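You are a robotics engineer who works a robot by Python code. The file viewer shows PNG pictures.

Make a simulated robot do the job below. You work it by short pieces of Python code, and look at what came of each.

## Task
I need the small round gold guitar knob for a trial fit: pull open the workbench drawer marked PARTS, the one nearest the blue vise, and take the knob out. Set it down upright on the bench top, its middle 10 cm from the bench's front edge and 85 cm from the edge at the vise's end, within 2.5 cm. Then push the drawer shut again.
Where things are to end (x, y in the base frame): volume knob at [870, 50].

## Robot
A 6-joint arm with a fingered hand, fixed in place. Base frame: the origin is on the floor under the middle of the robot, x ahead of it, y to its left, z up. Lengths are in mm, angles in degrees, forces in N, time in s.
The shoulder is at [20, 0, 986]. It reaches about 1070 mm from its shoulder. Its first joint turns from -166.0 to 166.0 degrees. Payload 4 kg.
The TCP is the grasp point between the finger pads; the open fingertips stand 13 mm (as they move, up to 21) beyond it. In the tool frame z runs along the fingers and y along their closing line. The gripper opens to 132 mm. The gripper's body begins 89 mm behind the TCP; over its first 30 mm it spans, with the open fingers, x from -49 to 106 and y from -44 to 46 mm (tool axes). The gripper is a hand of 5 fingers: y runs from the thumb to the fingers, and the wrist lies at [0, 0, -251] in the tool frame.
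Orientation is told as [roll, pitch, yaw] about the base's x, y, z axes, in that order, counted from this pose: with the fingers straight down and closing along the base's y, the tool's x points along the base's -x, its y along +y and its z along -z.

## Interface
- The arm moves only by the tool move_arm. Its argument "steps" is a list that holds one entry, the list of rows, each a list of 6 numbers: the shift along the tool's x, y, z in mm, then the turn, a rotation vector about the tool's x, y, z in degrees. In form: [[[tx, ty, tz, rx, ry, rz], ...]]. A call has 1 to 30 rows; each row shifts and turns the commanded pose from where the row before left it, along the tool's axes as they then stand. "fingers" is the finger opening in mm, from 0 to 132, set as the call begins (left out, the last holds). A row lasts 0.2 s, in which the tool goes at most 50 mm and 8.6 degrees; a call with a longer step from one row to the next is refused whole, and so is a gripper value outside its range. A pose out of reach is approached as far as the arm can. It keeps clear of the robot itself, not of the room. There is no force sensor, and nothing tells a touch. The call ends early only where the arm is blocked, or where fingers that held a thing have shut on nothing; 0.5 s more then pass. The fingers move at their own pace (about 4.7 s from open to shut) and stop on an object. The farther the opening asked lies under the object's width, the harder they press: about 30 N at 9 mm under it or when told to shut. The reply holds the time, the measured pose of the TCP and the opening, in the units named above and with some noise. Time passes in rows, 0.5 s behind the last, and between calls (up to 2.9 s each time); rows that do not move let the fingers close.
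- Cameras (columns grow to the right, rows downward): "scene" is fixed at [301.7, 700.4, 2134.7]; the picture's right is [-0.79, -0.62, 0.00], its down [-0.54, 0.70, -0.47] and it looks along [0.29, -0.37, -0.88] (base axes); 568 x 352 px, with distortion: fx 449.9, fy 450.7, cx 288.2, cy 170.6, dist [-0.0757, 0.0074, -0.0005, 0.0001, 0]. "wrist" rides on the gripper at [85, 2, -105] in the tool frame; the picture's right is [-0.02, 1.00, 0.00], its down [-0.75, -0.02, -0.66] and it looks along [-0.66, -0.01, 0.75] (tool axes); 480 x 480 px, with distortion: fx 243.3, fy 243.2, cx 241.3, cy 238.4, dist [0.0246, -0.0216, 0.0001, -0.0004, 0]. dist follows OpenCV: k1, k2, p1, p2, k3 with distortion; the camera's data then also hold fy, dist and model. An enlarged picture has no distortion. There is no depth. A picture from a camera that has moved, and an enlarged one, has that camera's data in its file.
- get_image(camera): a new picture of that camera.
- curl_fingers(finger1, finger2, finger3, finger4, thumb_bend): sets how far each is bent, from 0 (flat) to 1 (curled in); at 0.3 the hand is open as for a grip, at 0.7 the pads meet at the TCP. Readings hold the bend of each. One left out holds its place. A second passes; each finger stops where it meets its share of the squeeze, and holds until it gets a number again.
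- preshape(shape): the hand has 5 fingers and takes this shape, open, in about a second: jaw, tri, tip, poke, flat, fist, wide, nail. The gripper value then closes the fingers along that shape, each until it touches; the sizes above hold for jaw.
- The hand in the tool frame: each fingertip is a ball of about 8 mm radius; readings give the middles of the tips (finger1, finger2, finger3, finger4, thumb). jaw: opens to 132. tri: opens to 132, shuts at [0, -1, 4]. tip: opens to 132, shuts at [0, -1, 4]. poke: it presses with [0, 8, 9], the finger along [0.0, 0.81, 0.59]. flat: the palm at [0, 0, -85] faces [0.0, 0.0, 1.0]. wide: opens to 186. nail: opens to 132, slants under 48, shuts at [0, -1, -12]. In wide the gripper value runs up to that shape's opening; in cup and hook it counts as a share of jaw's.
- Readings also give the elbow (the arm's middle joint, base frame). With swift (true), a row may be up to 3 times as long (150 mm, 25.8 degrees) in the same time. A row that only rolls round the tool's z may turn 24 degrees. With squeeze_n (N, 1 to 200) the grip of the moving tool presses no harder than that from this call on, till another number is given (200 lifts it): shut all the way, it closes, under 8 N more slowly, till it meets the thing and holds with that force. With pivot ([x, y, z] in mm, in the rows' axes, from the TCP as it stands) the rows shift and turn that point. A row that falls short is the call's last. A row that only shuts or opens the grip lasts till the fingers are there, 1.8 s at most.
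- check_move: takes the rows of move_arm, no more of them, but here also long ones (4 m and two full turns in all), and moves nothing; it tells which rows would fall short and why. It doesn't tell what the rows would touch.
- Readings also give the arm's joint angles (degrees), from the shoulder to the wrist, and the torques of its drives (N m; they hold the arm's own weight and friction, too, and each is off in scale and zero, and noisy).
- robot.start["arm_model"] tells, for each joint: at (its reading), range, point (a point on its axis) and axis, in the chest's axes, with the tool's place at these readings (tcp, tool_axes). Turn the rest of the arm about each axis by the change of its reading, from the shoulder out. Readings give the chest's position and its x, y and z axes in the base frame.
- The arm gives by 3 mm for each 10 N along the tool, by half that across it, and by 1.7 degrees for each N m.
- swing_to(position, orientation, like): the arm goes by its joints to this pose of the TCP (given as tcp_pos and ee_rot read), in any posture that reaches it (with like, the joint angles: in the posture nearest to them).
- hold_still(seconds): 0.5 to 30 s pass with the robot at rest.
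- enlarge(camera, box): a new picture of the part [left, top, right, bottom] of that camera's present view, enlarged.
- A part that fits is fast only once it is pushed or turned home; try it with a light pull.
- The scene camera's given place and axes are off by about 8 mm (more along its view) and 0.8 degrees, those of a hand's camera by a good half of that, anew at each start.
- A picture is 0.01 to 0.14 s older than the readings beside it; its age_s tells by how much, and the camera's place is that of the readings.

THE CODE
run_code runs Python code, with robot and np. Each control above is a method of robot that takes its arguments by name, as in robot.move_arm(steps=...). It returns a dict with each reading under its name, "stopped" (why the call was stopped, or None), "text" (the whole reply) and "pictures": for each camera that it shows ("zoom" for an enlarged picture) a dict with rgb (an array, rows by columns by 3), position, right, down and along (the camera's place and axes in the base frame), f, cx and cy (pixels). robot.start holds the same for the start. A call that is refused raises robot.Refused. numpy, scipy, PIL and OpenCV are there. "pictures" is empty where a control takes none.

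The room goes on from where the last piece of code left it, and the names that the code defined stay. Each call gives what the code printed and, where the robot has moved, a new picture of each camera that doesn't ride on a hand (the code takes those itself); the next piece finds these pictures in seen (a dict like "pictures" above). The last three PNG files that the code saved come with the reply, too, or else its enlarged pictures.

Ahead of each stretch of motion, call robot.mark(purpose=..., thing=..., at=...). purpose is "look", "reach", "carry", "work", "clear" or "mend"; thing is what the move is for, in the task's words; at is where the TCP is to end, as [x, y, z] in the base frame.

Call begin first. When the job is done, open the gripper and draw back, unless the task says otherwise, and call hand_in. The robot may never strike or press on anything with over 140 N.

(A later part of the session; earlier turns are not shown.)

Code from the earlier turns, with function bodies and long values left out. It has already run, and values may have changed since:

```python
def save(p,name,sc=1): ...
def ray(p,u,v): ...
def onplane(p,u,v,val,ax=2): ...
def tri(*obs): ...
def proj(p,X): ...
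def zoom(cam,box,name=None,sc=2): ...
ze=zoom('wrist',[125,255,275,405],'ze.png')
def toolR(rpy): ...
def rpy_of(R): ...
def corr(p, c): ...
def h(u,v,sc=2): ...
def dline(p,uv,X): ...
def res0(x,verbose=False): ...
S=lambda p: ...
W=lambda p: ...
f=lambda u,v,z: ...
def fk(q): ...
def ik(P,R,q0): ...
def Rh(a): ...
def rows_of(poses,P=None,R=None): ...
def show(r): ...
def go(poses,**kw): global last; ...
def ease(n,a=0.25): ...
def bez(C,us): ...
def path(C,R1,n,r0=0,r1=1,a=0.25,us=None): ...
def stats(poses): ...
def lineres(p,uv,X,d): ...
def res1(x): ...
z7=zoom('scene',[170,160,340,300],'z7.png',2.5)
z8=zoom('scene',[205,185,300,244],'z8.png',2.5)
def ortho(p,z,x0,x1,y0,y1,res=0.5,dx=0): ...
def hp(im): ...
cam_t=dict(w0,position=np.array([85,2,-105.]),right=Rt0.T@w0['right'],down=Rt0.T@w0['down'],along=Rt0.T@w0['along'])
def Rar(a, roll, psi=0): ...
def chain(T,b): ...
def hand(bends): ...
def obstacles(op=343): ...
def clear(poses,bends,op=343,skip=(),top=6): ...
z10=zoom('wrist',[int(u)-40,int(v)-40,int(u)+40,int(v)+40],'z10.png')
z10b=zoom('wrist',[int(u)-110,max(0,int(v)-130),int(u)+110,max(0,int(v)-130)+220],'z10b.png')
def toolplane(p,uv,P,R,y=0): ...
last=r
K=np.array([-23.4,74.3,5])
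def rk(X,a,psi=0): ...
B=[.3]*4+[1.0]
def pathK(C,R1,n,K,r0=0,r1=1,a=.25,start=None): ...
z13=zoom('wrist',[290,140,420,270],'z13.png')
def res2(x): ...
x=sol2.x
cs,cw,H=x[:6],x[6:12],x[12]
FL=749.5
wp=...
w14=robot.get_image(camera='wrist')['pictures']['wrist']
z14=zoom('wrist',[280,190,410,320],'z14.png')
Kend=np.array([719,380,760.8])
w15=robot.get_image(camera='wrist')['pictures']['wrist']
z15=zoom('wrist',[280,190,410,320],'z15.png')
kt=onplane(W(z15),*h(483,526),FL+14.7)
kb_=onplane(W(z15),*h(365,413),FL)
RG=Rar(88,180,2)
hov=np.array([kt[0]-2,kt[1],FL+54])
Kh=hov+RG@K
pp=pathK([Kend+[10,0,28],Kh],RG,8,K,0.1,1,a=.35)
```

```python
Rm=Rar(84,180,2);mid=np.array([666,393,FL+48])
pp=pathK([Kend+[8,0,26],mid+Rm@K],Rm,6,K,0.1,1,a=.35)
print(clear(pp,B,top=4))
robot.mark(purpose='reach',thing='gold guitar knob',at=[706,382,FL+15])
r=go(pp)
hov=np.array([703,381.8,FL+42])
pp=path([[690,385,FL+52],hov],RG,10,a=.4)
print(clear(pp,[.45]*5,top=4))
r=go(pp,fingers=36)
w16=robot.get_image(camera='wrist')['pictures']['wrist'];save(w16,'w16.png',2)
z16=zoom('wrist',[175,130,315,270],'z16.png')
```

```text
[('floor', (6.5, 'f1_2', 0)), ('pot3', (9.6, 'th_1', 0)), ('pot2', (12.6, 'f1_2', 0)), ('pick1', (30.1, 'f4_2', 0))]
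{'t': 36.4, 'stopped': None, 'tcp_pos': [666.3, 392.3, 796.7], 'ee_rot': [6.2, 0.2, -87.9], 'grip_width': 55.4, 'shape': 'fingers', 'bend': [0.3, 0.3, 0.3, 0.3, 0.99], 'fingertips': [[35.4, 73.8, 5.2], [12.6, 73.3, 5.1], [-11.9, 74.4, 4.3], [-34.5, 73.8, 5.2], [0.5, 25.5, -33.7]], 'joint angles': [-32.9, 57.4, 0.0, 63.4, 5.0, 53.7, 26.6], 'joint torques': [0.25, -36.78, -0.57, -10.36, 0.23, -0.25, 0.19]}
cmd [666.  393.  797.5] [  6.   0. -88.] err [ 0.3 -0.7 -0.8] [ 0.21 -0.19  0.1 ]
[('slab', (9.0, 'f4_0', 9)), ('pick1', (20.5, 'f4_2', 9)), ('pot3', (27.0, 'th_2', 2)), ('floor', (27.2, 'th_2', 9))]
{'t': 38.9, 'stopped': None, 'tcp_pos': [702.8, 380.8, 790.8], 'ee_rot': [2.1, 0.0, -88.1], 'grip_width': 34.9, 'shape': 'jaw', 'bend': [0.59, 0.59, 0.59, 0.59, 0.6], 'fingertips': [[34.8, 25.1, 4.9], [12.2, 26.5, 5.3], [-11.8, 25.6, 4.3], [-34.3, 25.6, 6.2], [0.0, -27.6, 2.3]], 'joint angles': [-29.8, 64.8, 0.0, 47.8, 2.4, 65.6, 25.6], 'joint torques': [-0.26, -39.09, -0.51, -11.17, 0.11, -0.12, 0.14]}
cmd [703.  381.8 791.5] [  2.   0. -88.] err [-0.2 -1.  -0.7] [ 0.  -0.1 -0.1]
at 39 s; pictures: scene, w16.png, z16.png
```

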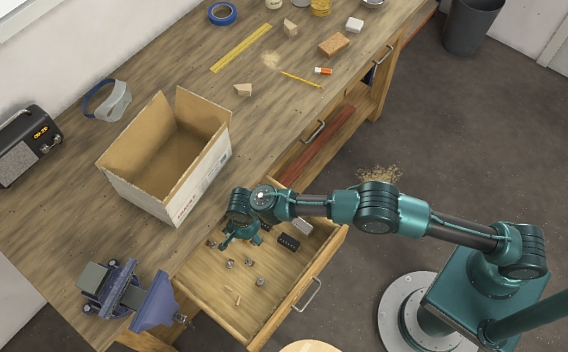

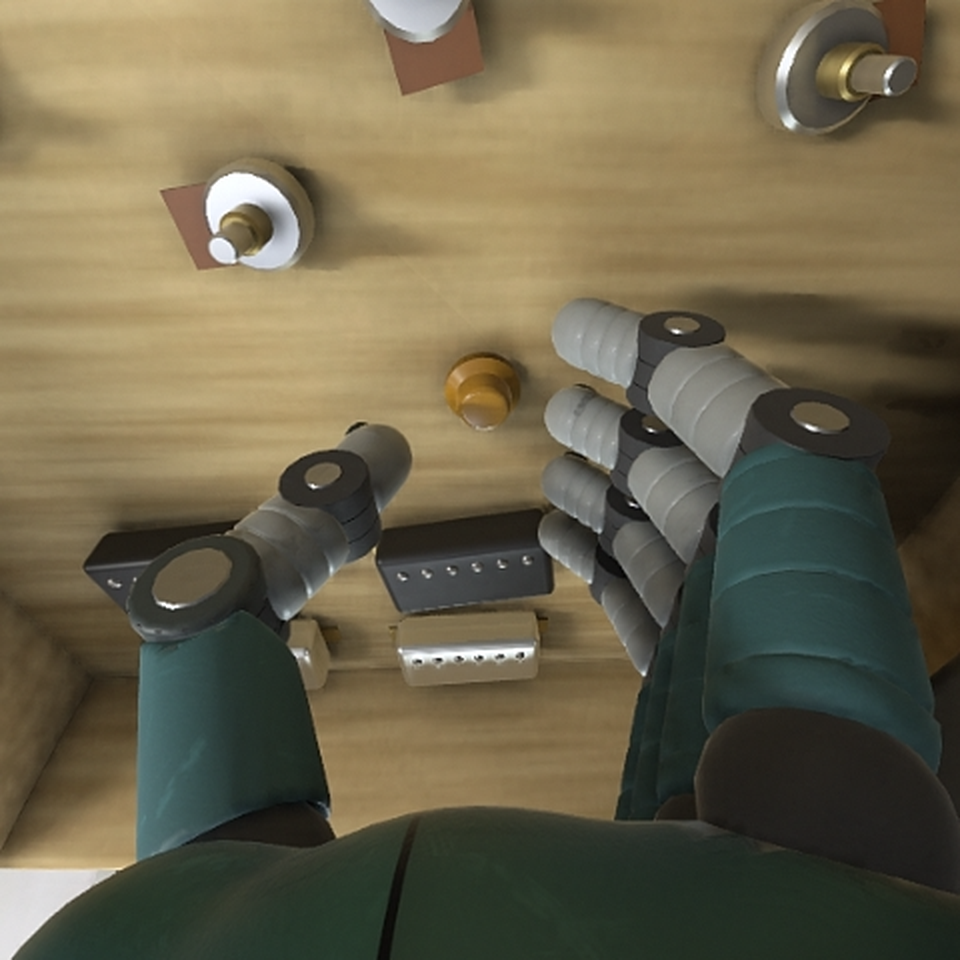

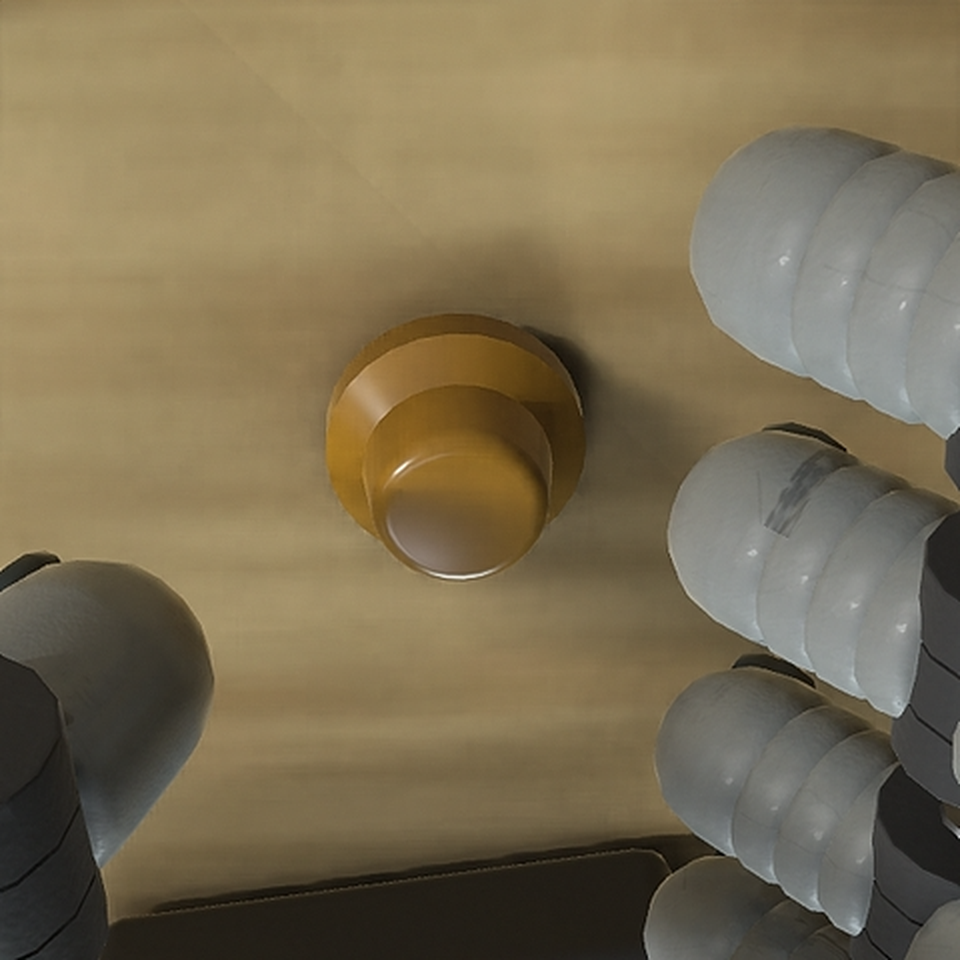

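```python
print(tri((W(z15),*h(483,526)),(W(z16),*h(462,518))),tri((W(z15),*h(365,413)),(W(z16),*h(454,420))))
print(onplane(W(z16),*h(462,518),FL+14.7),onplane(W(z16),*h(454,420),FL))
for fl in(747,749.5,752):
    a_=onplane(W(z16),*h(326,438),fl+4);b_=onplane(W(z16),*h(584,438),fl+4);print(fl,np.linalg.norm(a_-b_),(a_+b_)/2,onplane(W(z16),*h(456,313),fl))
print('pot3 top',tri((W(w15),*h(570,458)),(W(w16),*h(223,250))),tri((W(w15),*h(570,458)),(W(w16),*h(223,250)),(W(z10b),*h(796,344)),(S(z7),*h(672,621,2.5))))
print('pickup screw',tri((W(w16),*h(403,577)),(W(w15),*h(574,700)),(W(z10),*h(105,84)),(S(z8),*h(936,622,2.5))))
# hand as the camera sees it
print('thumb',onplane(W(cam_t),*proj(cam_t,toolR(last['ee_rot']).T@(onplane(z16,*h(213,680),780)-last['tcp_pos']))[0],0,0))
for uv in((100,560),(213,680),(40,552)):
    o,d=ray(W(z16),*h(*uv));Rr=toolR(last['ee_rot']);o=Rr.T@(o-last['tcp_pos']);d=Rr.T@d;c=np.array([0,-27.6,2.7])-o;print('dist of outline ray from thumb tip',np.linalg.norm(c-d*(c@d)))
for uv,c in(((770,430),[11.7,25.8,5]),((668,535),[11.7,25.8,5]),((750,668),[-11.7,25.8,5]),((810,127),[35,25.8,5])):
    o,d=ray(W(z16),*h(*uv));o=Rr.T@(o-last['tcp_pos']);d=Rr.T@d;c=np.array(c)-o;print('finger',np.linalg.norm(c-d*(c@d)))
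```

```text
(array([707.6, 379.4, 763.5]), [1.0, 1.0]) (array([707.1, 379.9, 748.3]), [0.2, 0.2])
[707.1  378.81 764.2 ] [706.97 380.38 749.5 ]
747 25.07149075589819 [707.06 379.27 751.  ] [707.21 390.42 747.  ]
749.5 24.627990187241373 [706.94 380.77 753.5 ] [707.09 391.69 749.5 ]
752 24.184489618584564 [706.83 382.28 756.  ] [706.98 392.96 752.  ]
pot3 top (array([651.3, 432.4, 781.6]), [0.6, 0.6]) (array([651. , 432.9, 782. ]), [0.5, 0.9, 0.4, 0.9])
pickup screw (array([675.1, 307.9, 772.1]), [0.7, 0.6, 0.0, 0.3])
thumb [  0.   -16.67   1.38]
dist of outline ray from thumb tip 9.25795154103234
dist of outline ray from thumb tip 10.68931458643968
dist of outline ray from thumb tip 10.053204104607426
finger 6.595151520548383
finger 6.789519869614185
finger 6.997476951951475
finger 6.188784471141693
at 39 s; pictures: none, as the robot has not moved
```

```python
FL=748.5
RG=Rar(87,180,2)
gp=np.array([705.4,380.0,763.5])
pp=path([gp+[0,0,14],gp],RG,6,a=.4)
print(clear(pp,[.59]*5,top=4))
robot.mark(purpose='reach',thing='gold guitar knob',at=gp.tolist())
r=go(pp)
z17=zoom('wrist',[175,160,315,300],'z17.png')
r=go([(gp,RG)]*2,fingers=0,squeeze_n=8)
z18=zoom('wrist',[175,160,315,300],'z18.png')
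w18=robot.get_image(camera='wrist')['pictures']['wrist'];save(w18,'w18.png',2)
```

```text
[('floor', (0.5, 'th_2', 5)), ('pick1', (8.0, 'f4_2', 5)), ('slab', (15.2, 'f4_0', 0)), ('pot3', (32.2, 'th_1', 5))]
{'t': 40.3, 'stopped': None, 'tcp_pos': [705.5, 380.5, 765.3], 'ee_rot': [3.0, 0.0, -88.0], 'grip_width': 34.9, 'shape': 'jaw', 'bend': [0.59, 0.59, 0.59, 0.59, 0.6], 'fingertips': [[34.8, 25.1, 4.9], [12.2, 26.5, 5.3], [-11.8, 25.6, 4.3], [-34.3, 25.6, 6.2], [0.0, -27.6, 2.3]], 'joint angles': [-29.8, 66.1, 0.0, 49.2, 2.9, 62.0, 25.2], 'joint torques': [0.43, -37.24, -0.45, -9.11, -0.05, -0.33, 0.18]}
cmd [705.4 380.  763.5] [  3.   0. -88.] err [0.1 0.5 1.8] [0. 0. 0.]
{'t': 42.5, 'stopped': None, 'tcp_pos': [705.2, 380.4, 764.9], 'ee_rot': [3.1, 0.0, -88.0], 'grip_width': 7.2, 'shape': 'jaw', 'bend': [0.71, 0.68, 0.68, 0.72, 0.66], 'fingertips': [[35.1, 4.9, 4.2], [12.7, 11.0, 6.0], [-12.1, 10.0, 5.9], [-34.5, 2.6, 3.7], [-0.4, -16.5, 2.2]], 'joint angles': [-29.8, 66.0, 0.0, 49.5, 3.0, 61.7, 25.2], 'joint torques': [0.12, -37.46, -0.43, -9.4, 0.14, -0.41, 0.14]}
cmd [705.4 380.  763.5] [  3.   0. -88.] err [-0.2  0.4  1.4] [ 0.  -0.1  0. ]
at 43 s; pictures: scene, z17.png, z18.png, w18.png
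```

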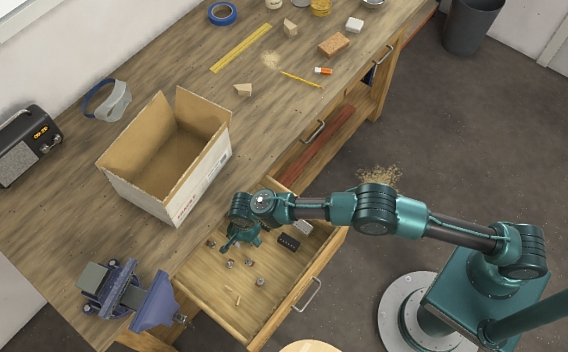

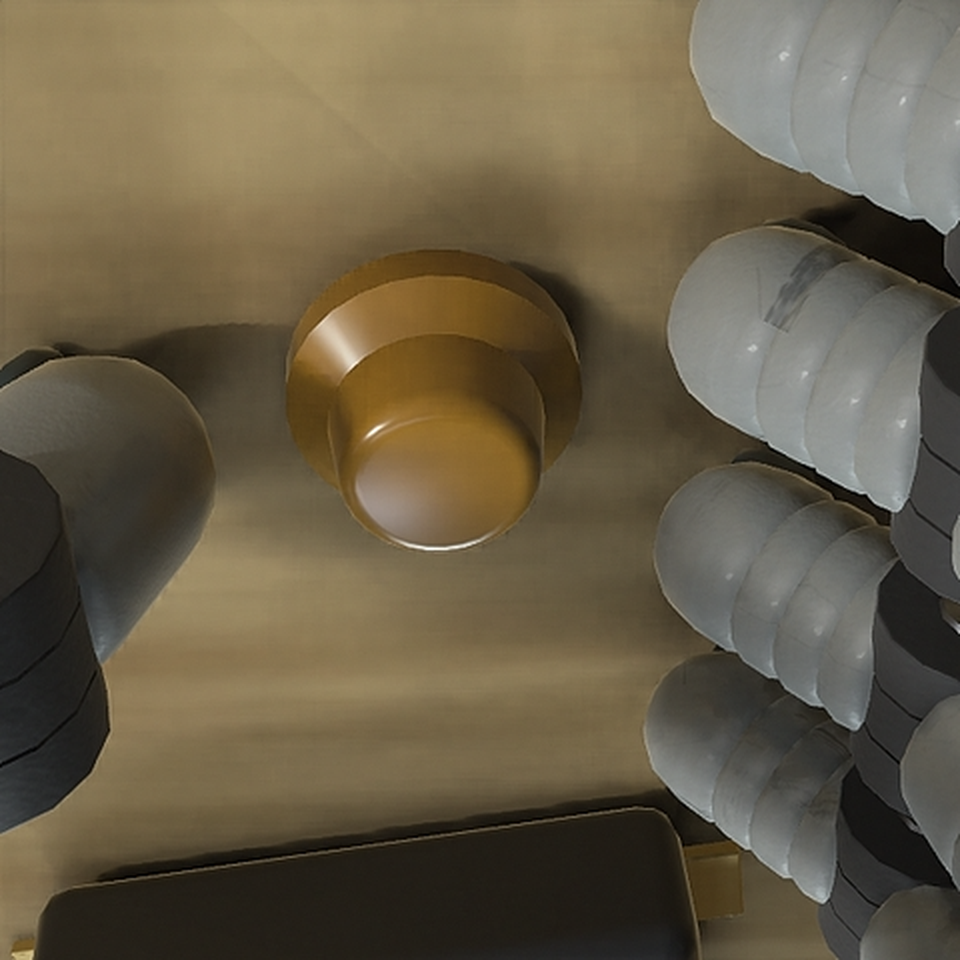

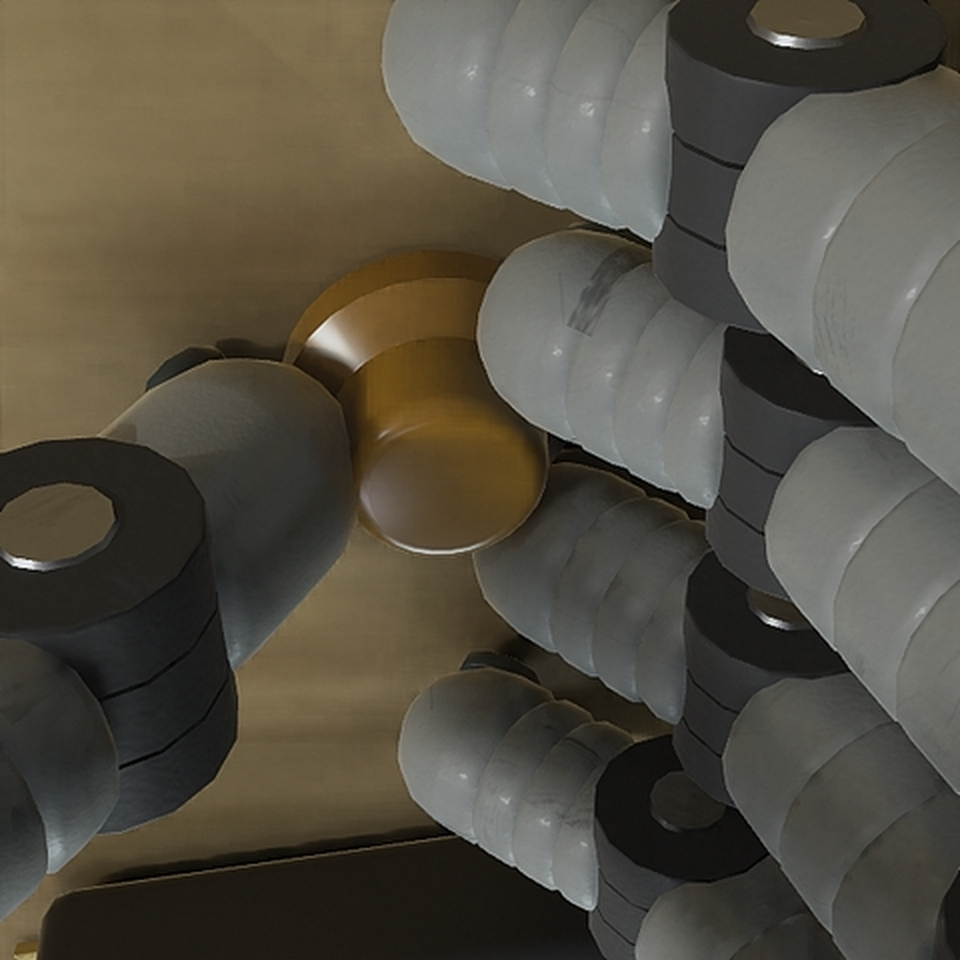

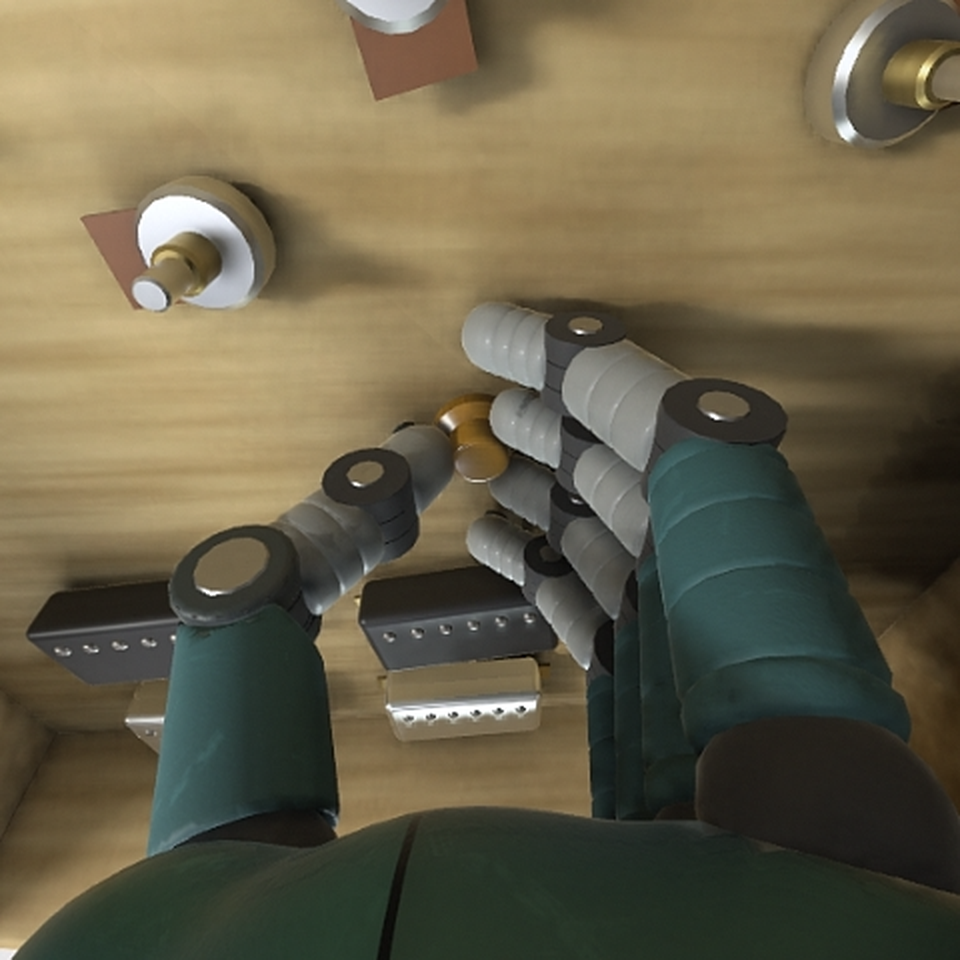

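```python
Rr=toolR(last['ee_rot']);Pg=np.array(last['tcp_pos'])
print('knob base',tri((W(z17),*h(432,368)),(W(z16),*h(454,420)),(W(z15),*h(365,413))))
kbase_t=Rr.T@(np.array([707.2,380,FL])-Pg);kax_t=Rr.T@np.array([0,0,1.]);print(kbase_t,kax_t)
for a in(80,78,76,74):
    R=Rar(a,180,3);P=np.array([870,50,H+2.5])-R@kbase_t
    q,e=ik(P,R,[-3,60,0,30,0,60,0]);print(a,P,q,round(e,1))
    print(robot.check_move(steps=[rows_of([(np.array([690,380,950]),RG),(P+[0,0,35]-[15,0,0],R),(P,R)])])['text'].split('\n')[0])
up=gp+[-4,0,42]
robot.mark(purpose='carry',thing='gold guitar knob',at=[865,50,916])
r=go(path([up],RG,6,a=.4))
z19=zoom('wrist',[175,160,315,300],'z19.png')
```

```text
knob base (array([707.5, 379.7, 748. ]), [0.4, 0.4, 0.1])
[-0.47  1.1  16.48] [ 0.    0.05 -1.  ]
80 [866.04  50.26 916.24] [-3.47 72.43  0.   11.54  0.55 85.35 -0.09] 5.6
would fall short: row 3 (row 3: the arm is stretched; short by 19.0 mm and 0.0 degrees; no clear posture reaches the last pose from here; it does with the tool turned by [1.0, -15.0, 0.0] degrees about the base axes)
78 [865.48  50.23 916.09] [-3.48 68.81  0.   19.75  0.55 79.44 -0.07] 0.0
every row is in reach
76 [864.93  50.2  915.93] [-3.47 63.94  0.   30.86  0.35 71.21  0.12] 0.0
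every row is in reach
74 [864.39  50.18 915.74] [-3.47 61.01  0.   37.61  0.31 65.38  0.17] 0.0
every row is in reach
{'t': 44.1, 'stopped': None, 'tcp_pos': [702.4, 380.1, 805.3], 'ee_rot': [3.1, 0.0, -88.0], 'grip_width': 7.1, 'shape': 'jaw', 'bend': [0.71, 0.68, 0.68, 0.72, 0.66], 'fingertips': [[35.1, 4.9, 4.2], [11.9, 11.9, 6.1], [-12.1, 10.0, 5.9], [-34.5, 2.6, 3.7], [-0.4, -16.5, 2.2]], 'joint angles': [-29.9, 62.9, 0.0, 49.7, 3.3, 64.6, 24.9], 'joint torques': [0.0, -38.21, -0.55, -10.99, 0.1, -0.13, 0.14]}
cmd [701.4 380.  805.5] [  3.   0. -88.] err [ 1.   0.1 -0.2] [ 0.  -0.1  0. ]
at 44 s; pictures: scene, z19.png
```

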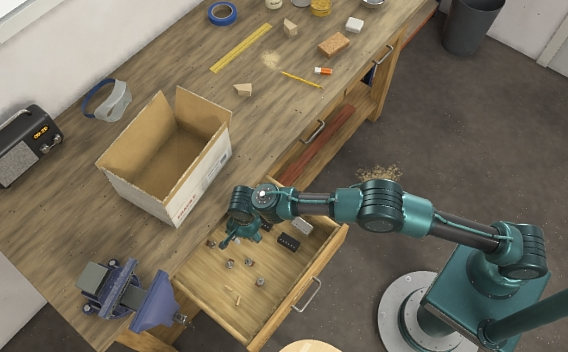

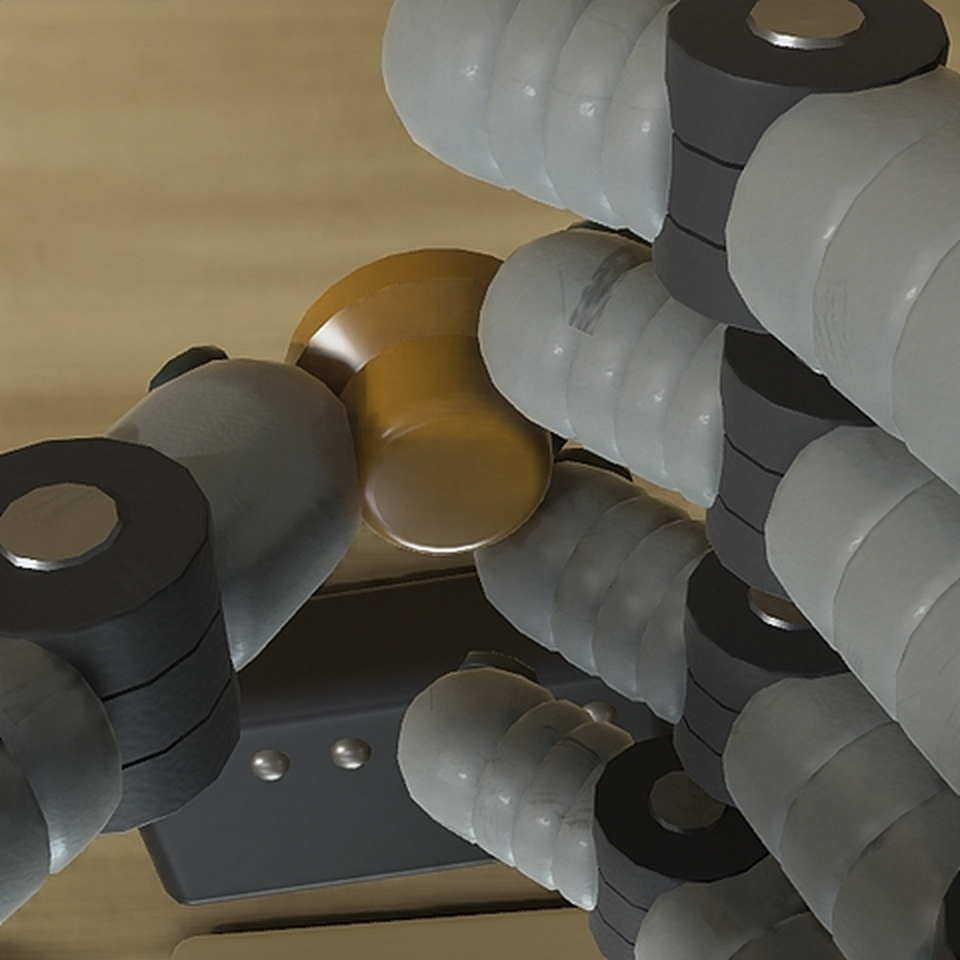

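```python
RP=Rar(77,180,3);PP=np.array([870,50,H+2.2])-RP@kbase_t
ab=PP+[-5,0,24]
pp=path([[680,380,1000],[690,200,990],[740,50,990],[850,50,985],ab],RP,22,0.3,0.9,a=.3)
stats(pp);cl=clear(pp,[.71,.68,.68,.72,.66]);print(cl)
ck=robot.check_move(steps=[rows_of(pp+[(PP,RP)])])['text'];print(ck)
print(np.array([p[0] for p in pp]).round())
if ck.startswith('every') and cl[0][1][0]>15:
    robot.mark(purpose='carry',thing='gold guitar knob',at=PP.tolist())
    r=go(pp)
    z20=zoom('wrist',[175,160,315,300],'z20.png')
    w20=robot.get_image(camera='wrist')['pictures']['wrist'];save(w20,'w20.png',2)
    z20s=zoom('scene',[222,85,317,144],'z20s.png',2)
```

```text
max step 29.905224189505237 0.9724600830708826
[('slab', (22.1, 'f3_0', 0)), ('box', (26.4, 'cam', 21)), ('pick1', (32.0, 'f4_2', 0)), ('pot3', (42.0, 'f1_2', 0)), ('pot2', (44.9, 'f1_2', 0)), ('floor', (48.1, 'th_2', 0))]
every row is in reach
fingertips at the last pose, as now bent (base frame): [[869.0, 85.0, 913.0], [878.0, 63.0, 913.0], [878.0, 39.0, 912.0], [871.0, 15.0, 912.0], [850.0, 49.0, 910.0]]
[[701. 380. 809.]
 [700. 380. 819.]
 [698. 378. 836.]
 [696. 374. 858.]
 [694. 365. 882.]
 [693. 350. 907.]
 [693. 330. 929.]
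 [695. 306. 946.]
 [698. 279. 959.]
 [704. 251. 969.]
 [711. 223. 976.]
 [720. 195. 980.]
 [731. 167. 983.]
 [744. 140. 984.]
 [760. 115. 984.]
 [779.  92. 982.]
 [800.  73. 978.]
 [822.  60. 971.]
 [841.  53. 962.]
 [854.  50. 952.]
 [859.  50. 943.]
 [860.  50. 940.]]
{'t': 48.8, 'stopped': None, 'tcp_pos': [858.5, 49.2, 940.6], 'ee_rot': [13.1, -0.2, -87.2], 'grip_width': 6.3, 'shape': 'jaw', 'bend': [0.71, 0.68, 0.68, 0.72, 0.66], 'fingertips': [[35.1, 4.9, 4.2], [12.6, 10.8, 5.2], [-11.8, 9.8, 5.6], [-34.5, 2.6, 3.7], [0.2, -17.0, 3.0]], 'joint angles': [-3.5, 63.6, 0.0, 27.5, 0.9, 75.8, -0.2], 'joint torques': [-0.28, -39.78, -0.3, -11.06, 0.07, -0.55, 0.14]}
cmd [860.21  50.22 939.71] [ 13.   0. -87.] err [-1.71 -1.02  0.89] [-0.19 -0.11 -0.2 ]
at 49 s; pictures: scene, z20.png, w20.png, z20s.png
```

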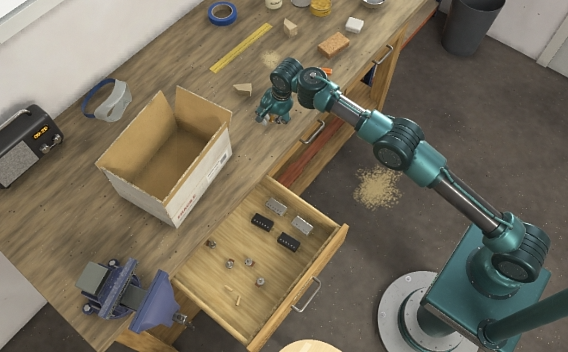

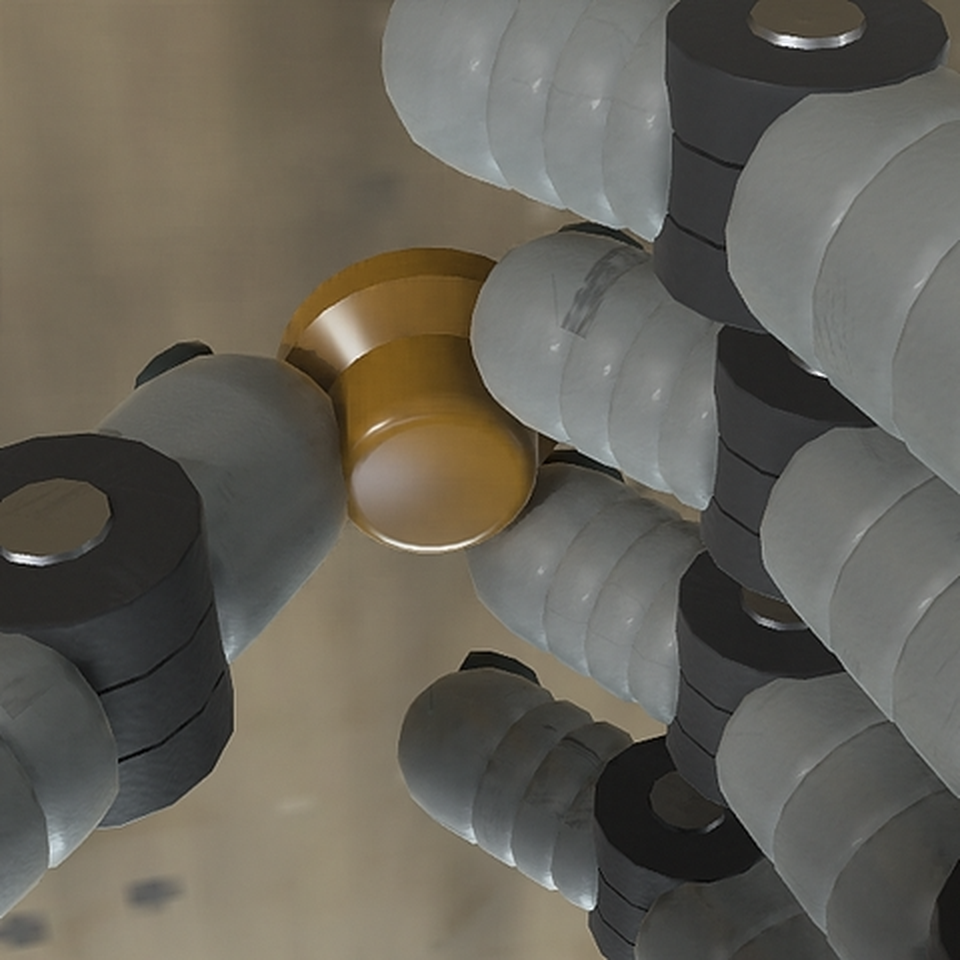

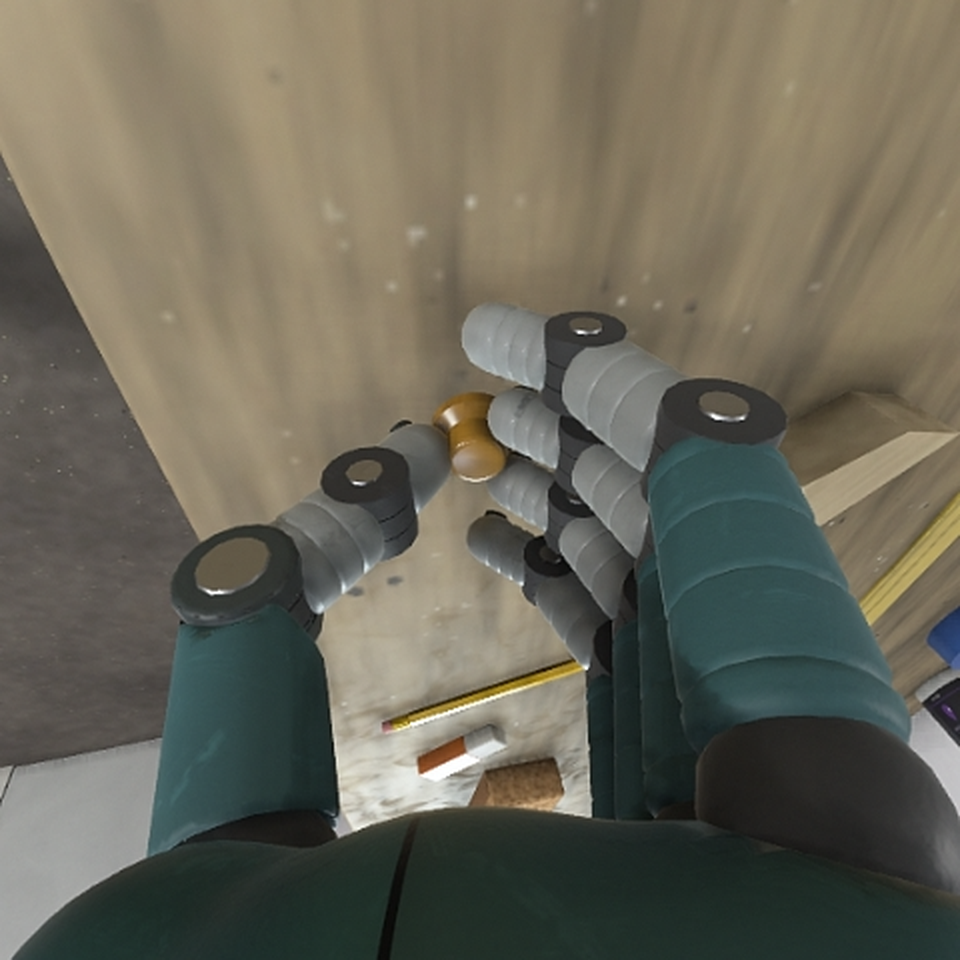

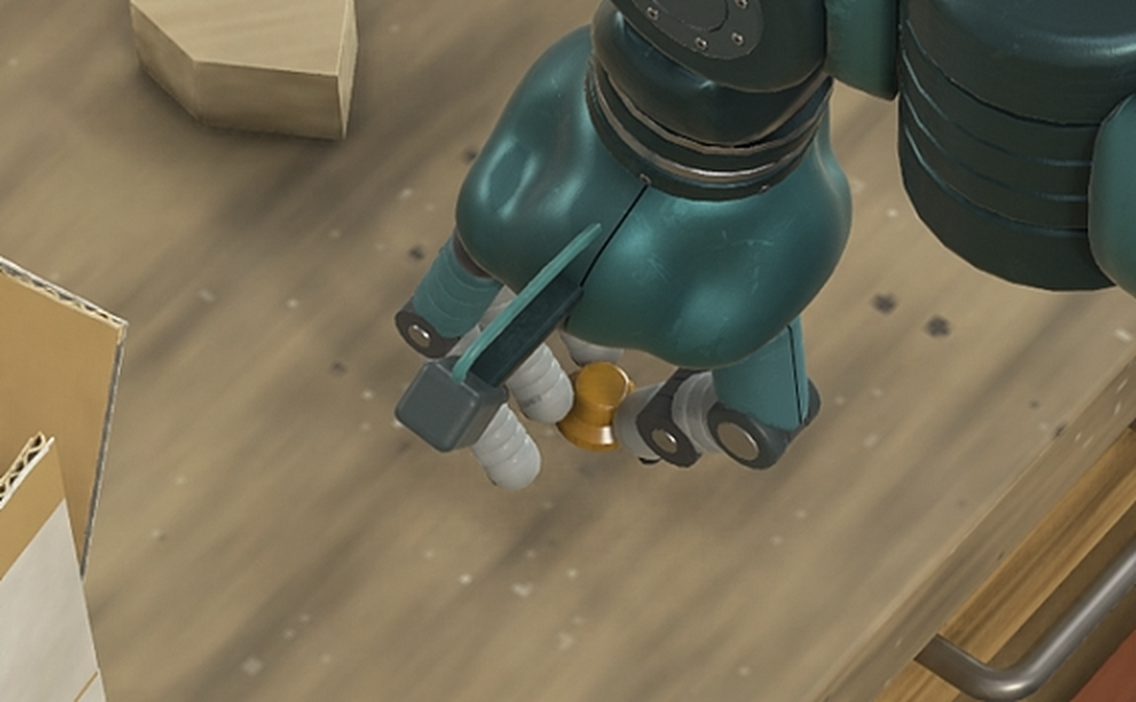

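```python
print(tri((W(z20),*h(153,891)),(W(ze),*h(682,202)),(S(z20s),*h(884,302))),tri((W(z20),*h(20,931)),(W(ze),*h(671,171)),(S(z20s),*h(936,326))))
print(tri((W(w20),*h(387,727)),(W(ze),*h(296,187))))
for a_,b_ in(((471,202),(465,579)),((416,235),(524,561)),((391,286),(572,573)),((747,328),(293,303))): print(tri((W(w20),*h(*a_)),(S(z20s),*h(*b_))))
print(onplane(W(w20),*h(0,152),H),onplane(W(w20),*h(198,540),H))
Rr=toolR(last['ee_rot']);print('knob top px in scene',proj(S(z20s),np.array(last['tcp_pos'])+Rr@(kbase_t+14.7*kax_t))*2)
```

```text
(array([833.1, -46.2, 898.8]), [1.0, 0.4, 0.7]) (array([815.8, -48.9, 899. ]), [0.9, 0.5, 1.0])
(array([ 814.1, -179.8,  903. ]), [0.4, 0.4])
(array([866.1, 104.4, 902.4]), [0.2, 0.2])
(array([848.4, 101.2, 922.8]), [1.8, 1.8])
(array([843.9,  84.6, 902.2]), [0.4, 0.4])
(array([967.4,  60.5, 898.8]), [0.5, 0.5])
[766.43 116.64 897.7 ] [765.31  -3.34 897.7 ]
knob top px in scene [[600.37 382.97]]
at 49 s; pictures: none, as the robot has not moved
```

```python
H=899.5
PP=np.array([870,50.5,H+1.2])-RP@kbase_t
robot.mark(purpose='carry',thing='gold guitar knob',at=PP.tolist())
r=go(path([PP+[0,0,10],PP],RP,6,a=.45))
z21=zoom('wrist',[175,160,315,300],'z21.png')
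robot.mark(purpose='clear',thing='gold guitar knob',at=(PP+[0,0,2]).tolist())
r=go([(PP,RP),(PP,RP),(PP+[0,0,.8],RP),(PP+[0,0,2],RP)],fingers=26)
z22=zoom('wrist',[175,160,315,300],'z22.png')
z22s=zoom('scene',[222,85,317,144],'z22s.png',2)
```

```text
{'t': 50.2, 'stopped': None, 'tcp_pos': [864.3, 51.2, 918.9], 'ee_rot': [13.1, -0.2, -87.2], 'grip_width': 6.4, 'shape': 'jaw', 'bend': [0.71, 0.68, 0.68, 0.72, 0.66], 'fingertips': [[35.1, 4.9, 4.2], [12.6, 10.8, 5.2], [-11.8, 9.8, 5.6], [-34.5, 2.6, 3.7], [-0.4, -15.8, 3.3]], 'joint angles': [-3.6, 65.4, 0.0, 27.0, 0.9, 74.5, -0.1], 'joint torques': [0.39, -35.74, -0.47, -9.07, -0.15, -0.43, 0.19]}
cmd [865.21  50.72 916.51] [ 13.   0. -87.] err [-0.91  0.48  2.39] [-0.19 -0.11 -0.2 ]
{'t': 52.5, 'stopped': None, 'tcp_pos': [864.4, 50.4, 922.7], 'ee_rot': [13.1, -0.1, -87.3], 'grip_width': 30.5, 'shape': 'jaw', 'bend': [0.62, 0.62, 0.62, 0.62, 0.59], 'fingertips': [[34.7, 21.2, 4.6], [11.7, 21.2, 5.5], [-12.6, 20.4, 4.7], [-35.1, 20.8, 4.3], [0.7, -28.8, 3.7]], 'joint angles': [-3.6, 65.9, 0.0, 25.4, 0.8, 75.6, 0.0], 'joint torques': [0.07, -34.52, -0.41, -8.31, 0.13, 0.17, 0.14]}
cmd [865.21  50.72 918.51] [ 13.  -0. -87.] err [-0.81 -0.32  4.19] [-0.09 -0.1  -0.3 ]
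at 53 s; pictures: scene, z21.png, z22.png, z22s.png
```

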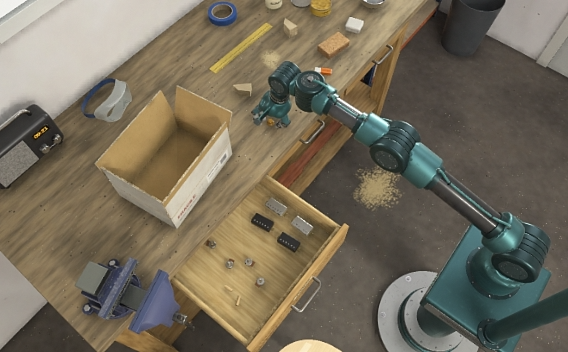

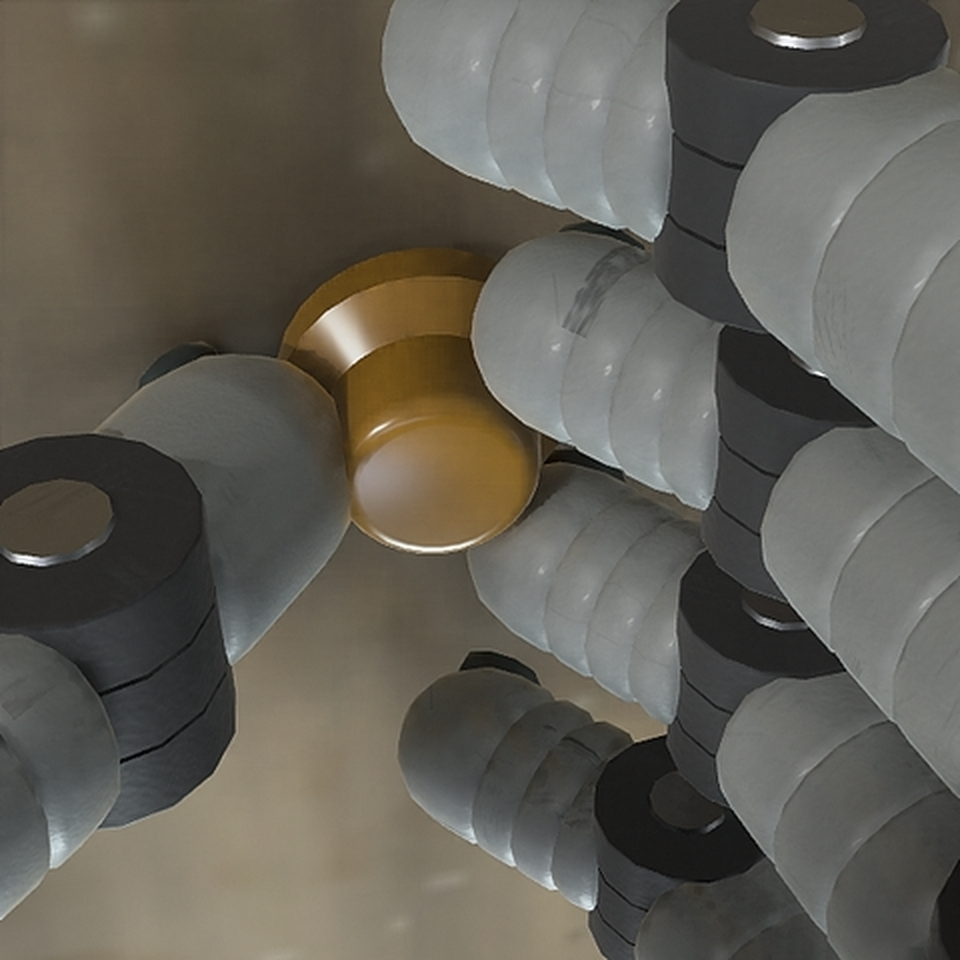

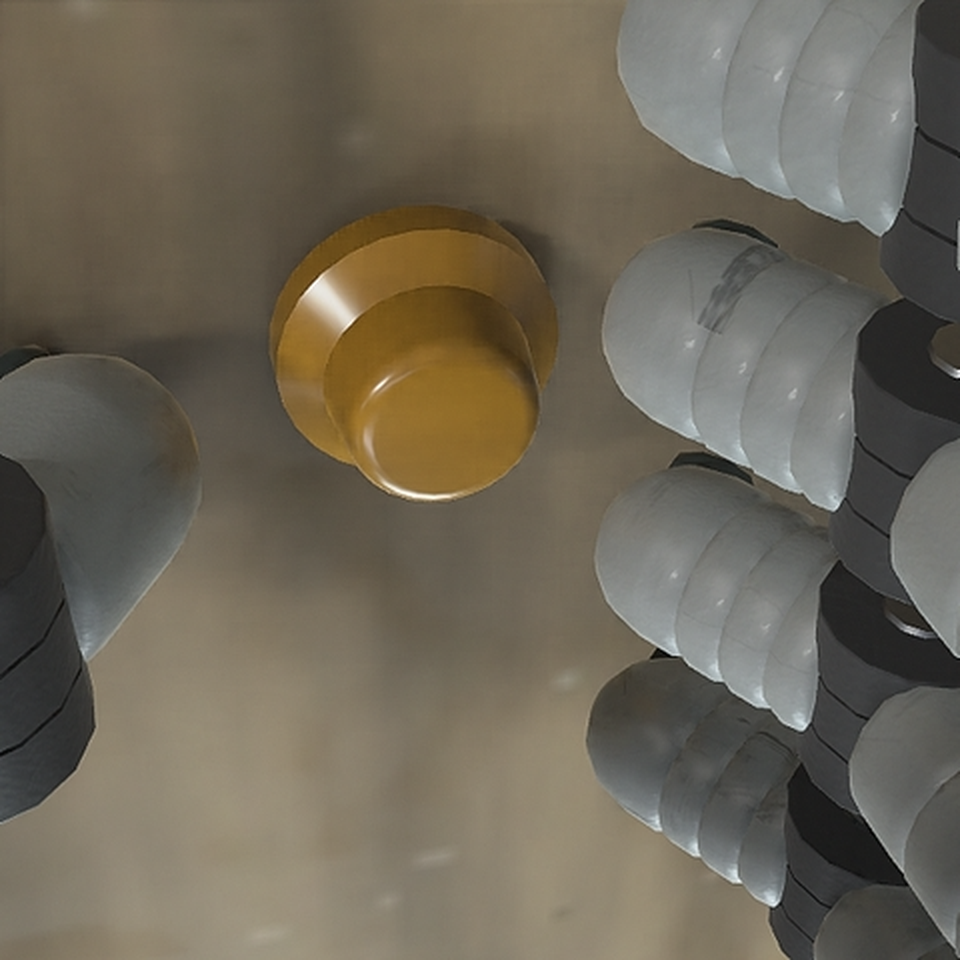

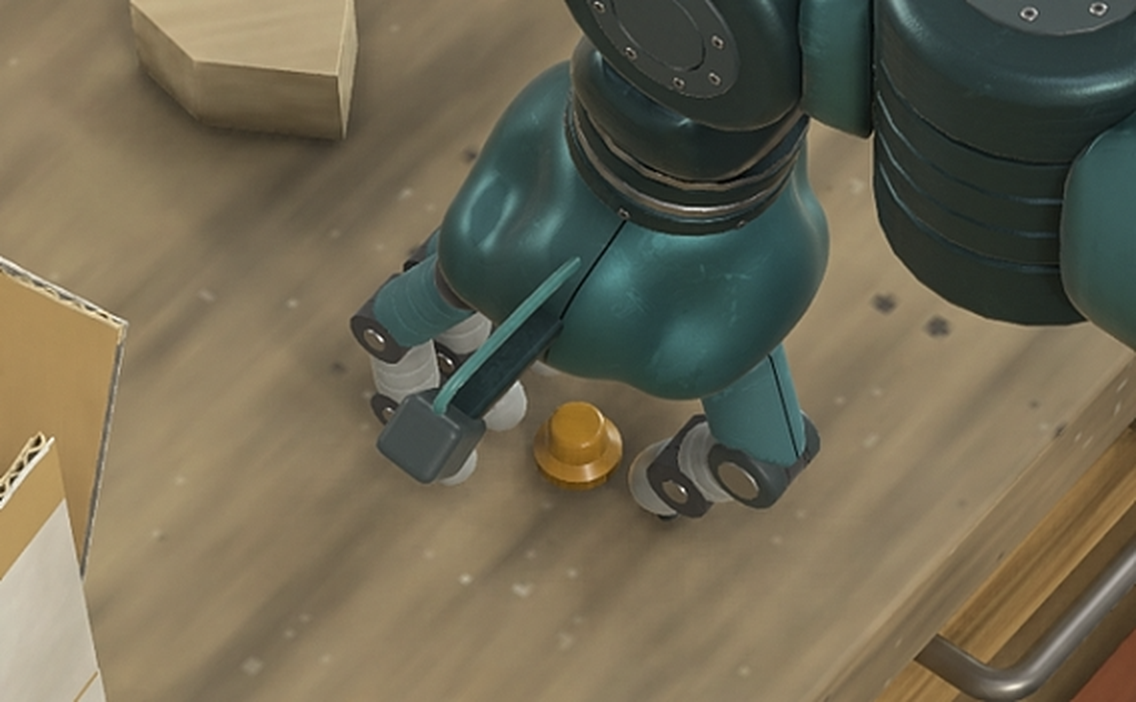

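```python
print('knob',tri((W(z22),*h(447,428)),(S(z22s),*h(576,423))))
RC=Rar(32,180,0)
tipdx=(RC@np.array([0,21,5]))[0]+9
c0=np.array([453-tipdx-14,285,768]);print(tipdx,c0)
pp=path([PP+[-8,0,130],[680,60,1010],[400,180,1010],[320,285,860],[350,285,768],c0],RC,26,0.1,0.9,a=.25)
stats(pp);cl=clear(pp[2:],[.62]*5);print(cl)
cend=np.array([796-tipdx+3,285,768])
print(clear([(cend,RC)],[.62]*5,op=0))
ck=robot.check_move(steps=[rows_of(pp+[(cend,RC)])])['text'];print(ck)
print(np.array([p[0] for p in pp]).round())
S_,N=hand([.62]*5)
print('knob clearance',[round(float((np.linalg.norm(S_[:,:3]@R.T+P-[868,50,906],axis=1)-S_[:,3]-11.5).min()),1) for P,R in pp[:6]])
```

```text
knob (array([868.8,  51. , 914.8]), [0.6, 0.6])
24.36854502967943 [414.63 285.   768.  ]
max step 34.397478173637076 2.6468714450950084
[('front', (15.5, 'f1_2', 23)), ('handle', (20.3, 'f1_2', 23)), ('box', (26.9, 'cam', 0)), ('fwall', (34.8, 'f1_2', 23)), ('slab', (36.9, 'th_2', 0)), ('floor', (47.2, 'f1_2', 23))]
[('front', (-1.5, 'f1_2', 0)), ('fwall', (17.8, 'f1_2', 0)), ('slab', (19.5, 'f1_0', 0)), ('handle', (22.9, 'f1_2', 0)), ('floor', (35.4, 'f1_2', 0)), ('rwall', (50.8, 'f4_2', 0))]
would fall short: row 18, 19, 20, 21, 22, 23, 24, 25, 26 (row 18: joint 3 at its end (1 is at the shoulder); short by 20.0 mm and 2.0 degrees; another posture of the arm reaches the last pose)
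fingertips at the last pose, as now bent (base frame): [[790.0, 320.0, 783.0], [790.0, 297.0, 783.0], [790.0, 273.0, 783.0], [790.0, 250.0, 783.0], [763.0, 285.0, 741.0]]
[[ 865.   51.  923.]
 [ 863.   51.  935.]
 [ 856.   51.  953.]
 [ 839.   53.  972.]
 [ 813.   58.  987.]
 [ 782.   65.  996.]
 [ 748.   73. 1000.]
 [ 715.   82. 1001.]
 [ 683.   93.  999.]
 [ 650.  104.  996.]
 [ 619.  116.  990.]
 [ 587.  129.  983.]
 [ 557.  142.  975.]
 [ 527.  156.  965.]
 [ 498.  171.  953.]
 [ 471.  186.  939.]
 [ 445.  202.  923.]
 [ 420.  218.  905.]
 [ 399.  234.  883.]
 [ 382.  250.  859.]
 [ 371.  265.  831.]
 [ 371.  277.  803.]
 [ 382.  283.  781.]
 [ 399.  285.  771.]
 [ 410.  285.  768.]
 [ 415.  285.  768.]]
knob clearance [5.3, 12.8, 29.2, 47.3, 68.2, 92.0]
at 53 s; pictures: scene
```

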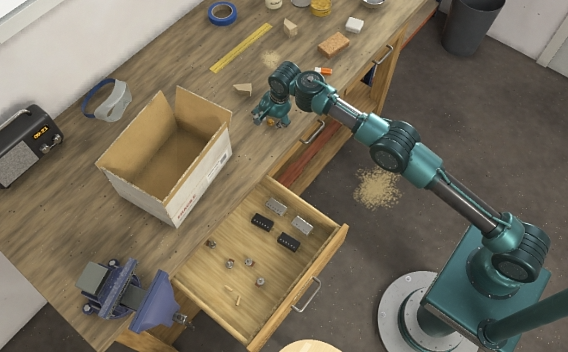

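```python
RC=Rar(50,180,0)
tipdx=(RC@np.array([0,21,5]))[0]+9
c0=np.array([453-tipdx-10,288,762]);print(tipdx,c0)
pp=path([PP+[-8,0,130],[680,80,1000],[400,240,1010],[320,288,860],[350,288,762],c0],RC,26,0.1,0.95,a=.25)
stats(pp);cl=clear(pp[2:],[.62]*5);print(cl);print([clear([p],[.62]*5,top=1)[0][1][0] for p in pp])
cend=np.array([796-tipdx+3,288,762])
print(clear([(cend,RC)],[.62]*5,op=0))
ck=robot.check_move(steps=[rows_of(pp+[(cend,RC)])])['text'];print(ck)
if ck.startswith('every') and cl[0][1][0]>6:
    robot.mark(purpose='reach',thing='front of the drawer marked PARTS',at=c0.tolist())
    r=go(pp)
    z23=zoom('scene',[222,85,317,144],'z23.png',2)
    z23b=zoom('scene',[270,215,400,296],'z23b.png',2)
    w23=robot.get_image(camera='wrist')['pictures']['wrist'];save(w23,'w23.png',2)
```

```text
28.300871353931235 [414.7 288.  762. ]
max step 34.406327286056886 1.5005737165848132
[('front', (11.4, 'f1_2', 23)), ('handle', (16.6, 'f1_2', 22)), ('box', (26.2, 'cam', 0)), ('fwall', (30.7, 'f1_2', 23)), ('slab', (36.8, 'th_2', 0)), ('floor', (37.2, 'f1_2', 23))]
[6.7, 18.8, 26.2, 32.5, 51.0, 72.5, 84.0, 97.7, 109.8, 127.1, 139.0, 128.3, 114.5, 91.2, 72.1, 57.4, 46.6, 47.6, 38.6, 43.7, 54.4, 37.0, 23.1, 17.0, 15.5, 11.4]
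[('front', (-1.6, 'f1_2', 0)), ('slab', (12.2, 'f1_0', 0)), ('fwall', (17.7, 'f1_2', 0)), ('handle', (20.5, 'f1_2', 0)), ('floor', (26.8, 'f1_2', 0)), ('rwall', (53.4, 'f4_2', 0))]
every row is in reach
fingertips at the last pose, as now bent (base frame): [[790.0, 323.0, 771.0], [790.0, 300.0, 771.0], [790.0, 276.0, 771.0], [790.0, 253.0, 771.0], [751.0, 288.0, 740.0]]
{'t': 58.1, 'stopped': None, 'tcp_pos': [413.2, 287.2, 761.0], 'ee_rot': [40.1, 0.1, -89.8], 'grip_width': 27.1, 'shape': 'jaw', 'bend': [0.62, 0.62, 0.62, 0.62, 0.62], 'fingertips': [[34.7, 21.2, 4.6], [11.7, 21.2, 5.5], [-12.6, 20.4, 4.7], [-35.1, 20.8, 4.3], [-0.1, -23.7, 2.6]], 'joint angles': [-58.7, 42.1, 0.0, 139.5, 36.1, -21.0, 66.0], 'joint torques': [0.27, -25.05, -0.48, -1.67, 1.82, -0.49, 0.13]}
cmd [414.7 288.  762. ] [ 40.   0. -90.] err [-1.5 -0.8 -1. ] [ 0.1 -0.1  0.2]
at 58 s; pictures: scene, z23.png, z23b.png, w23.png
```

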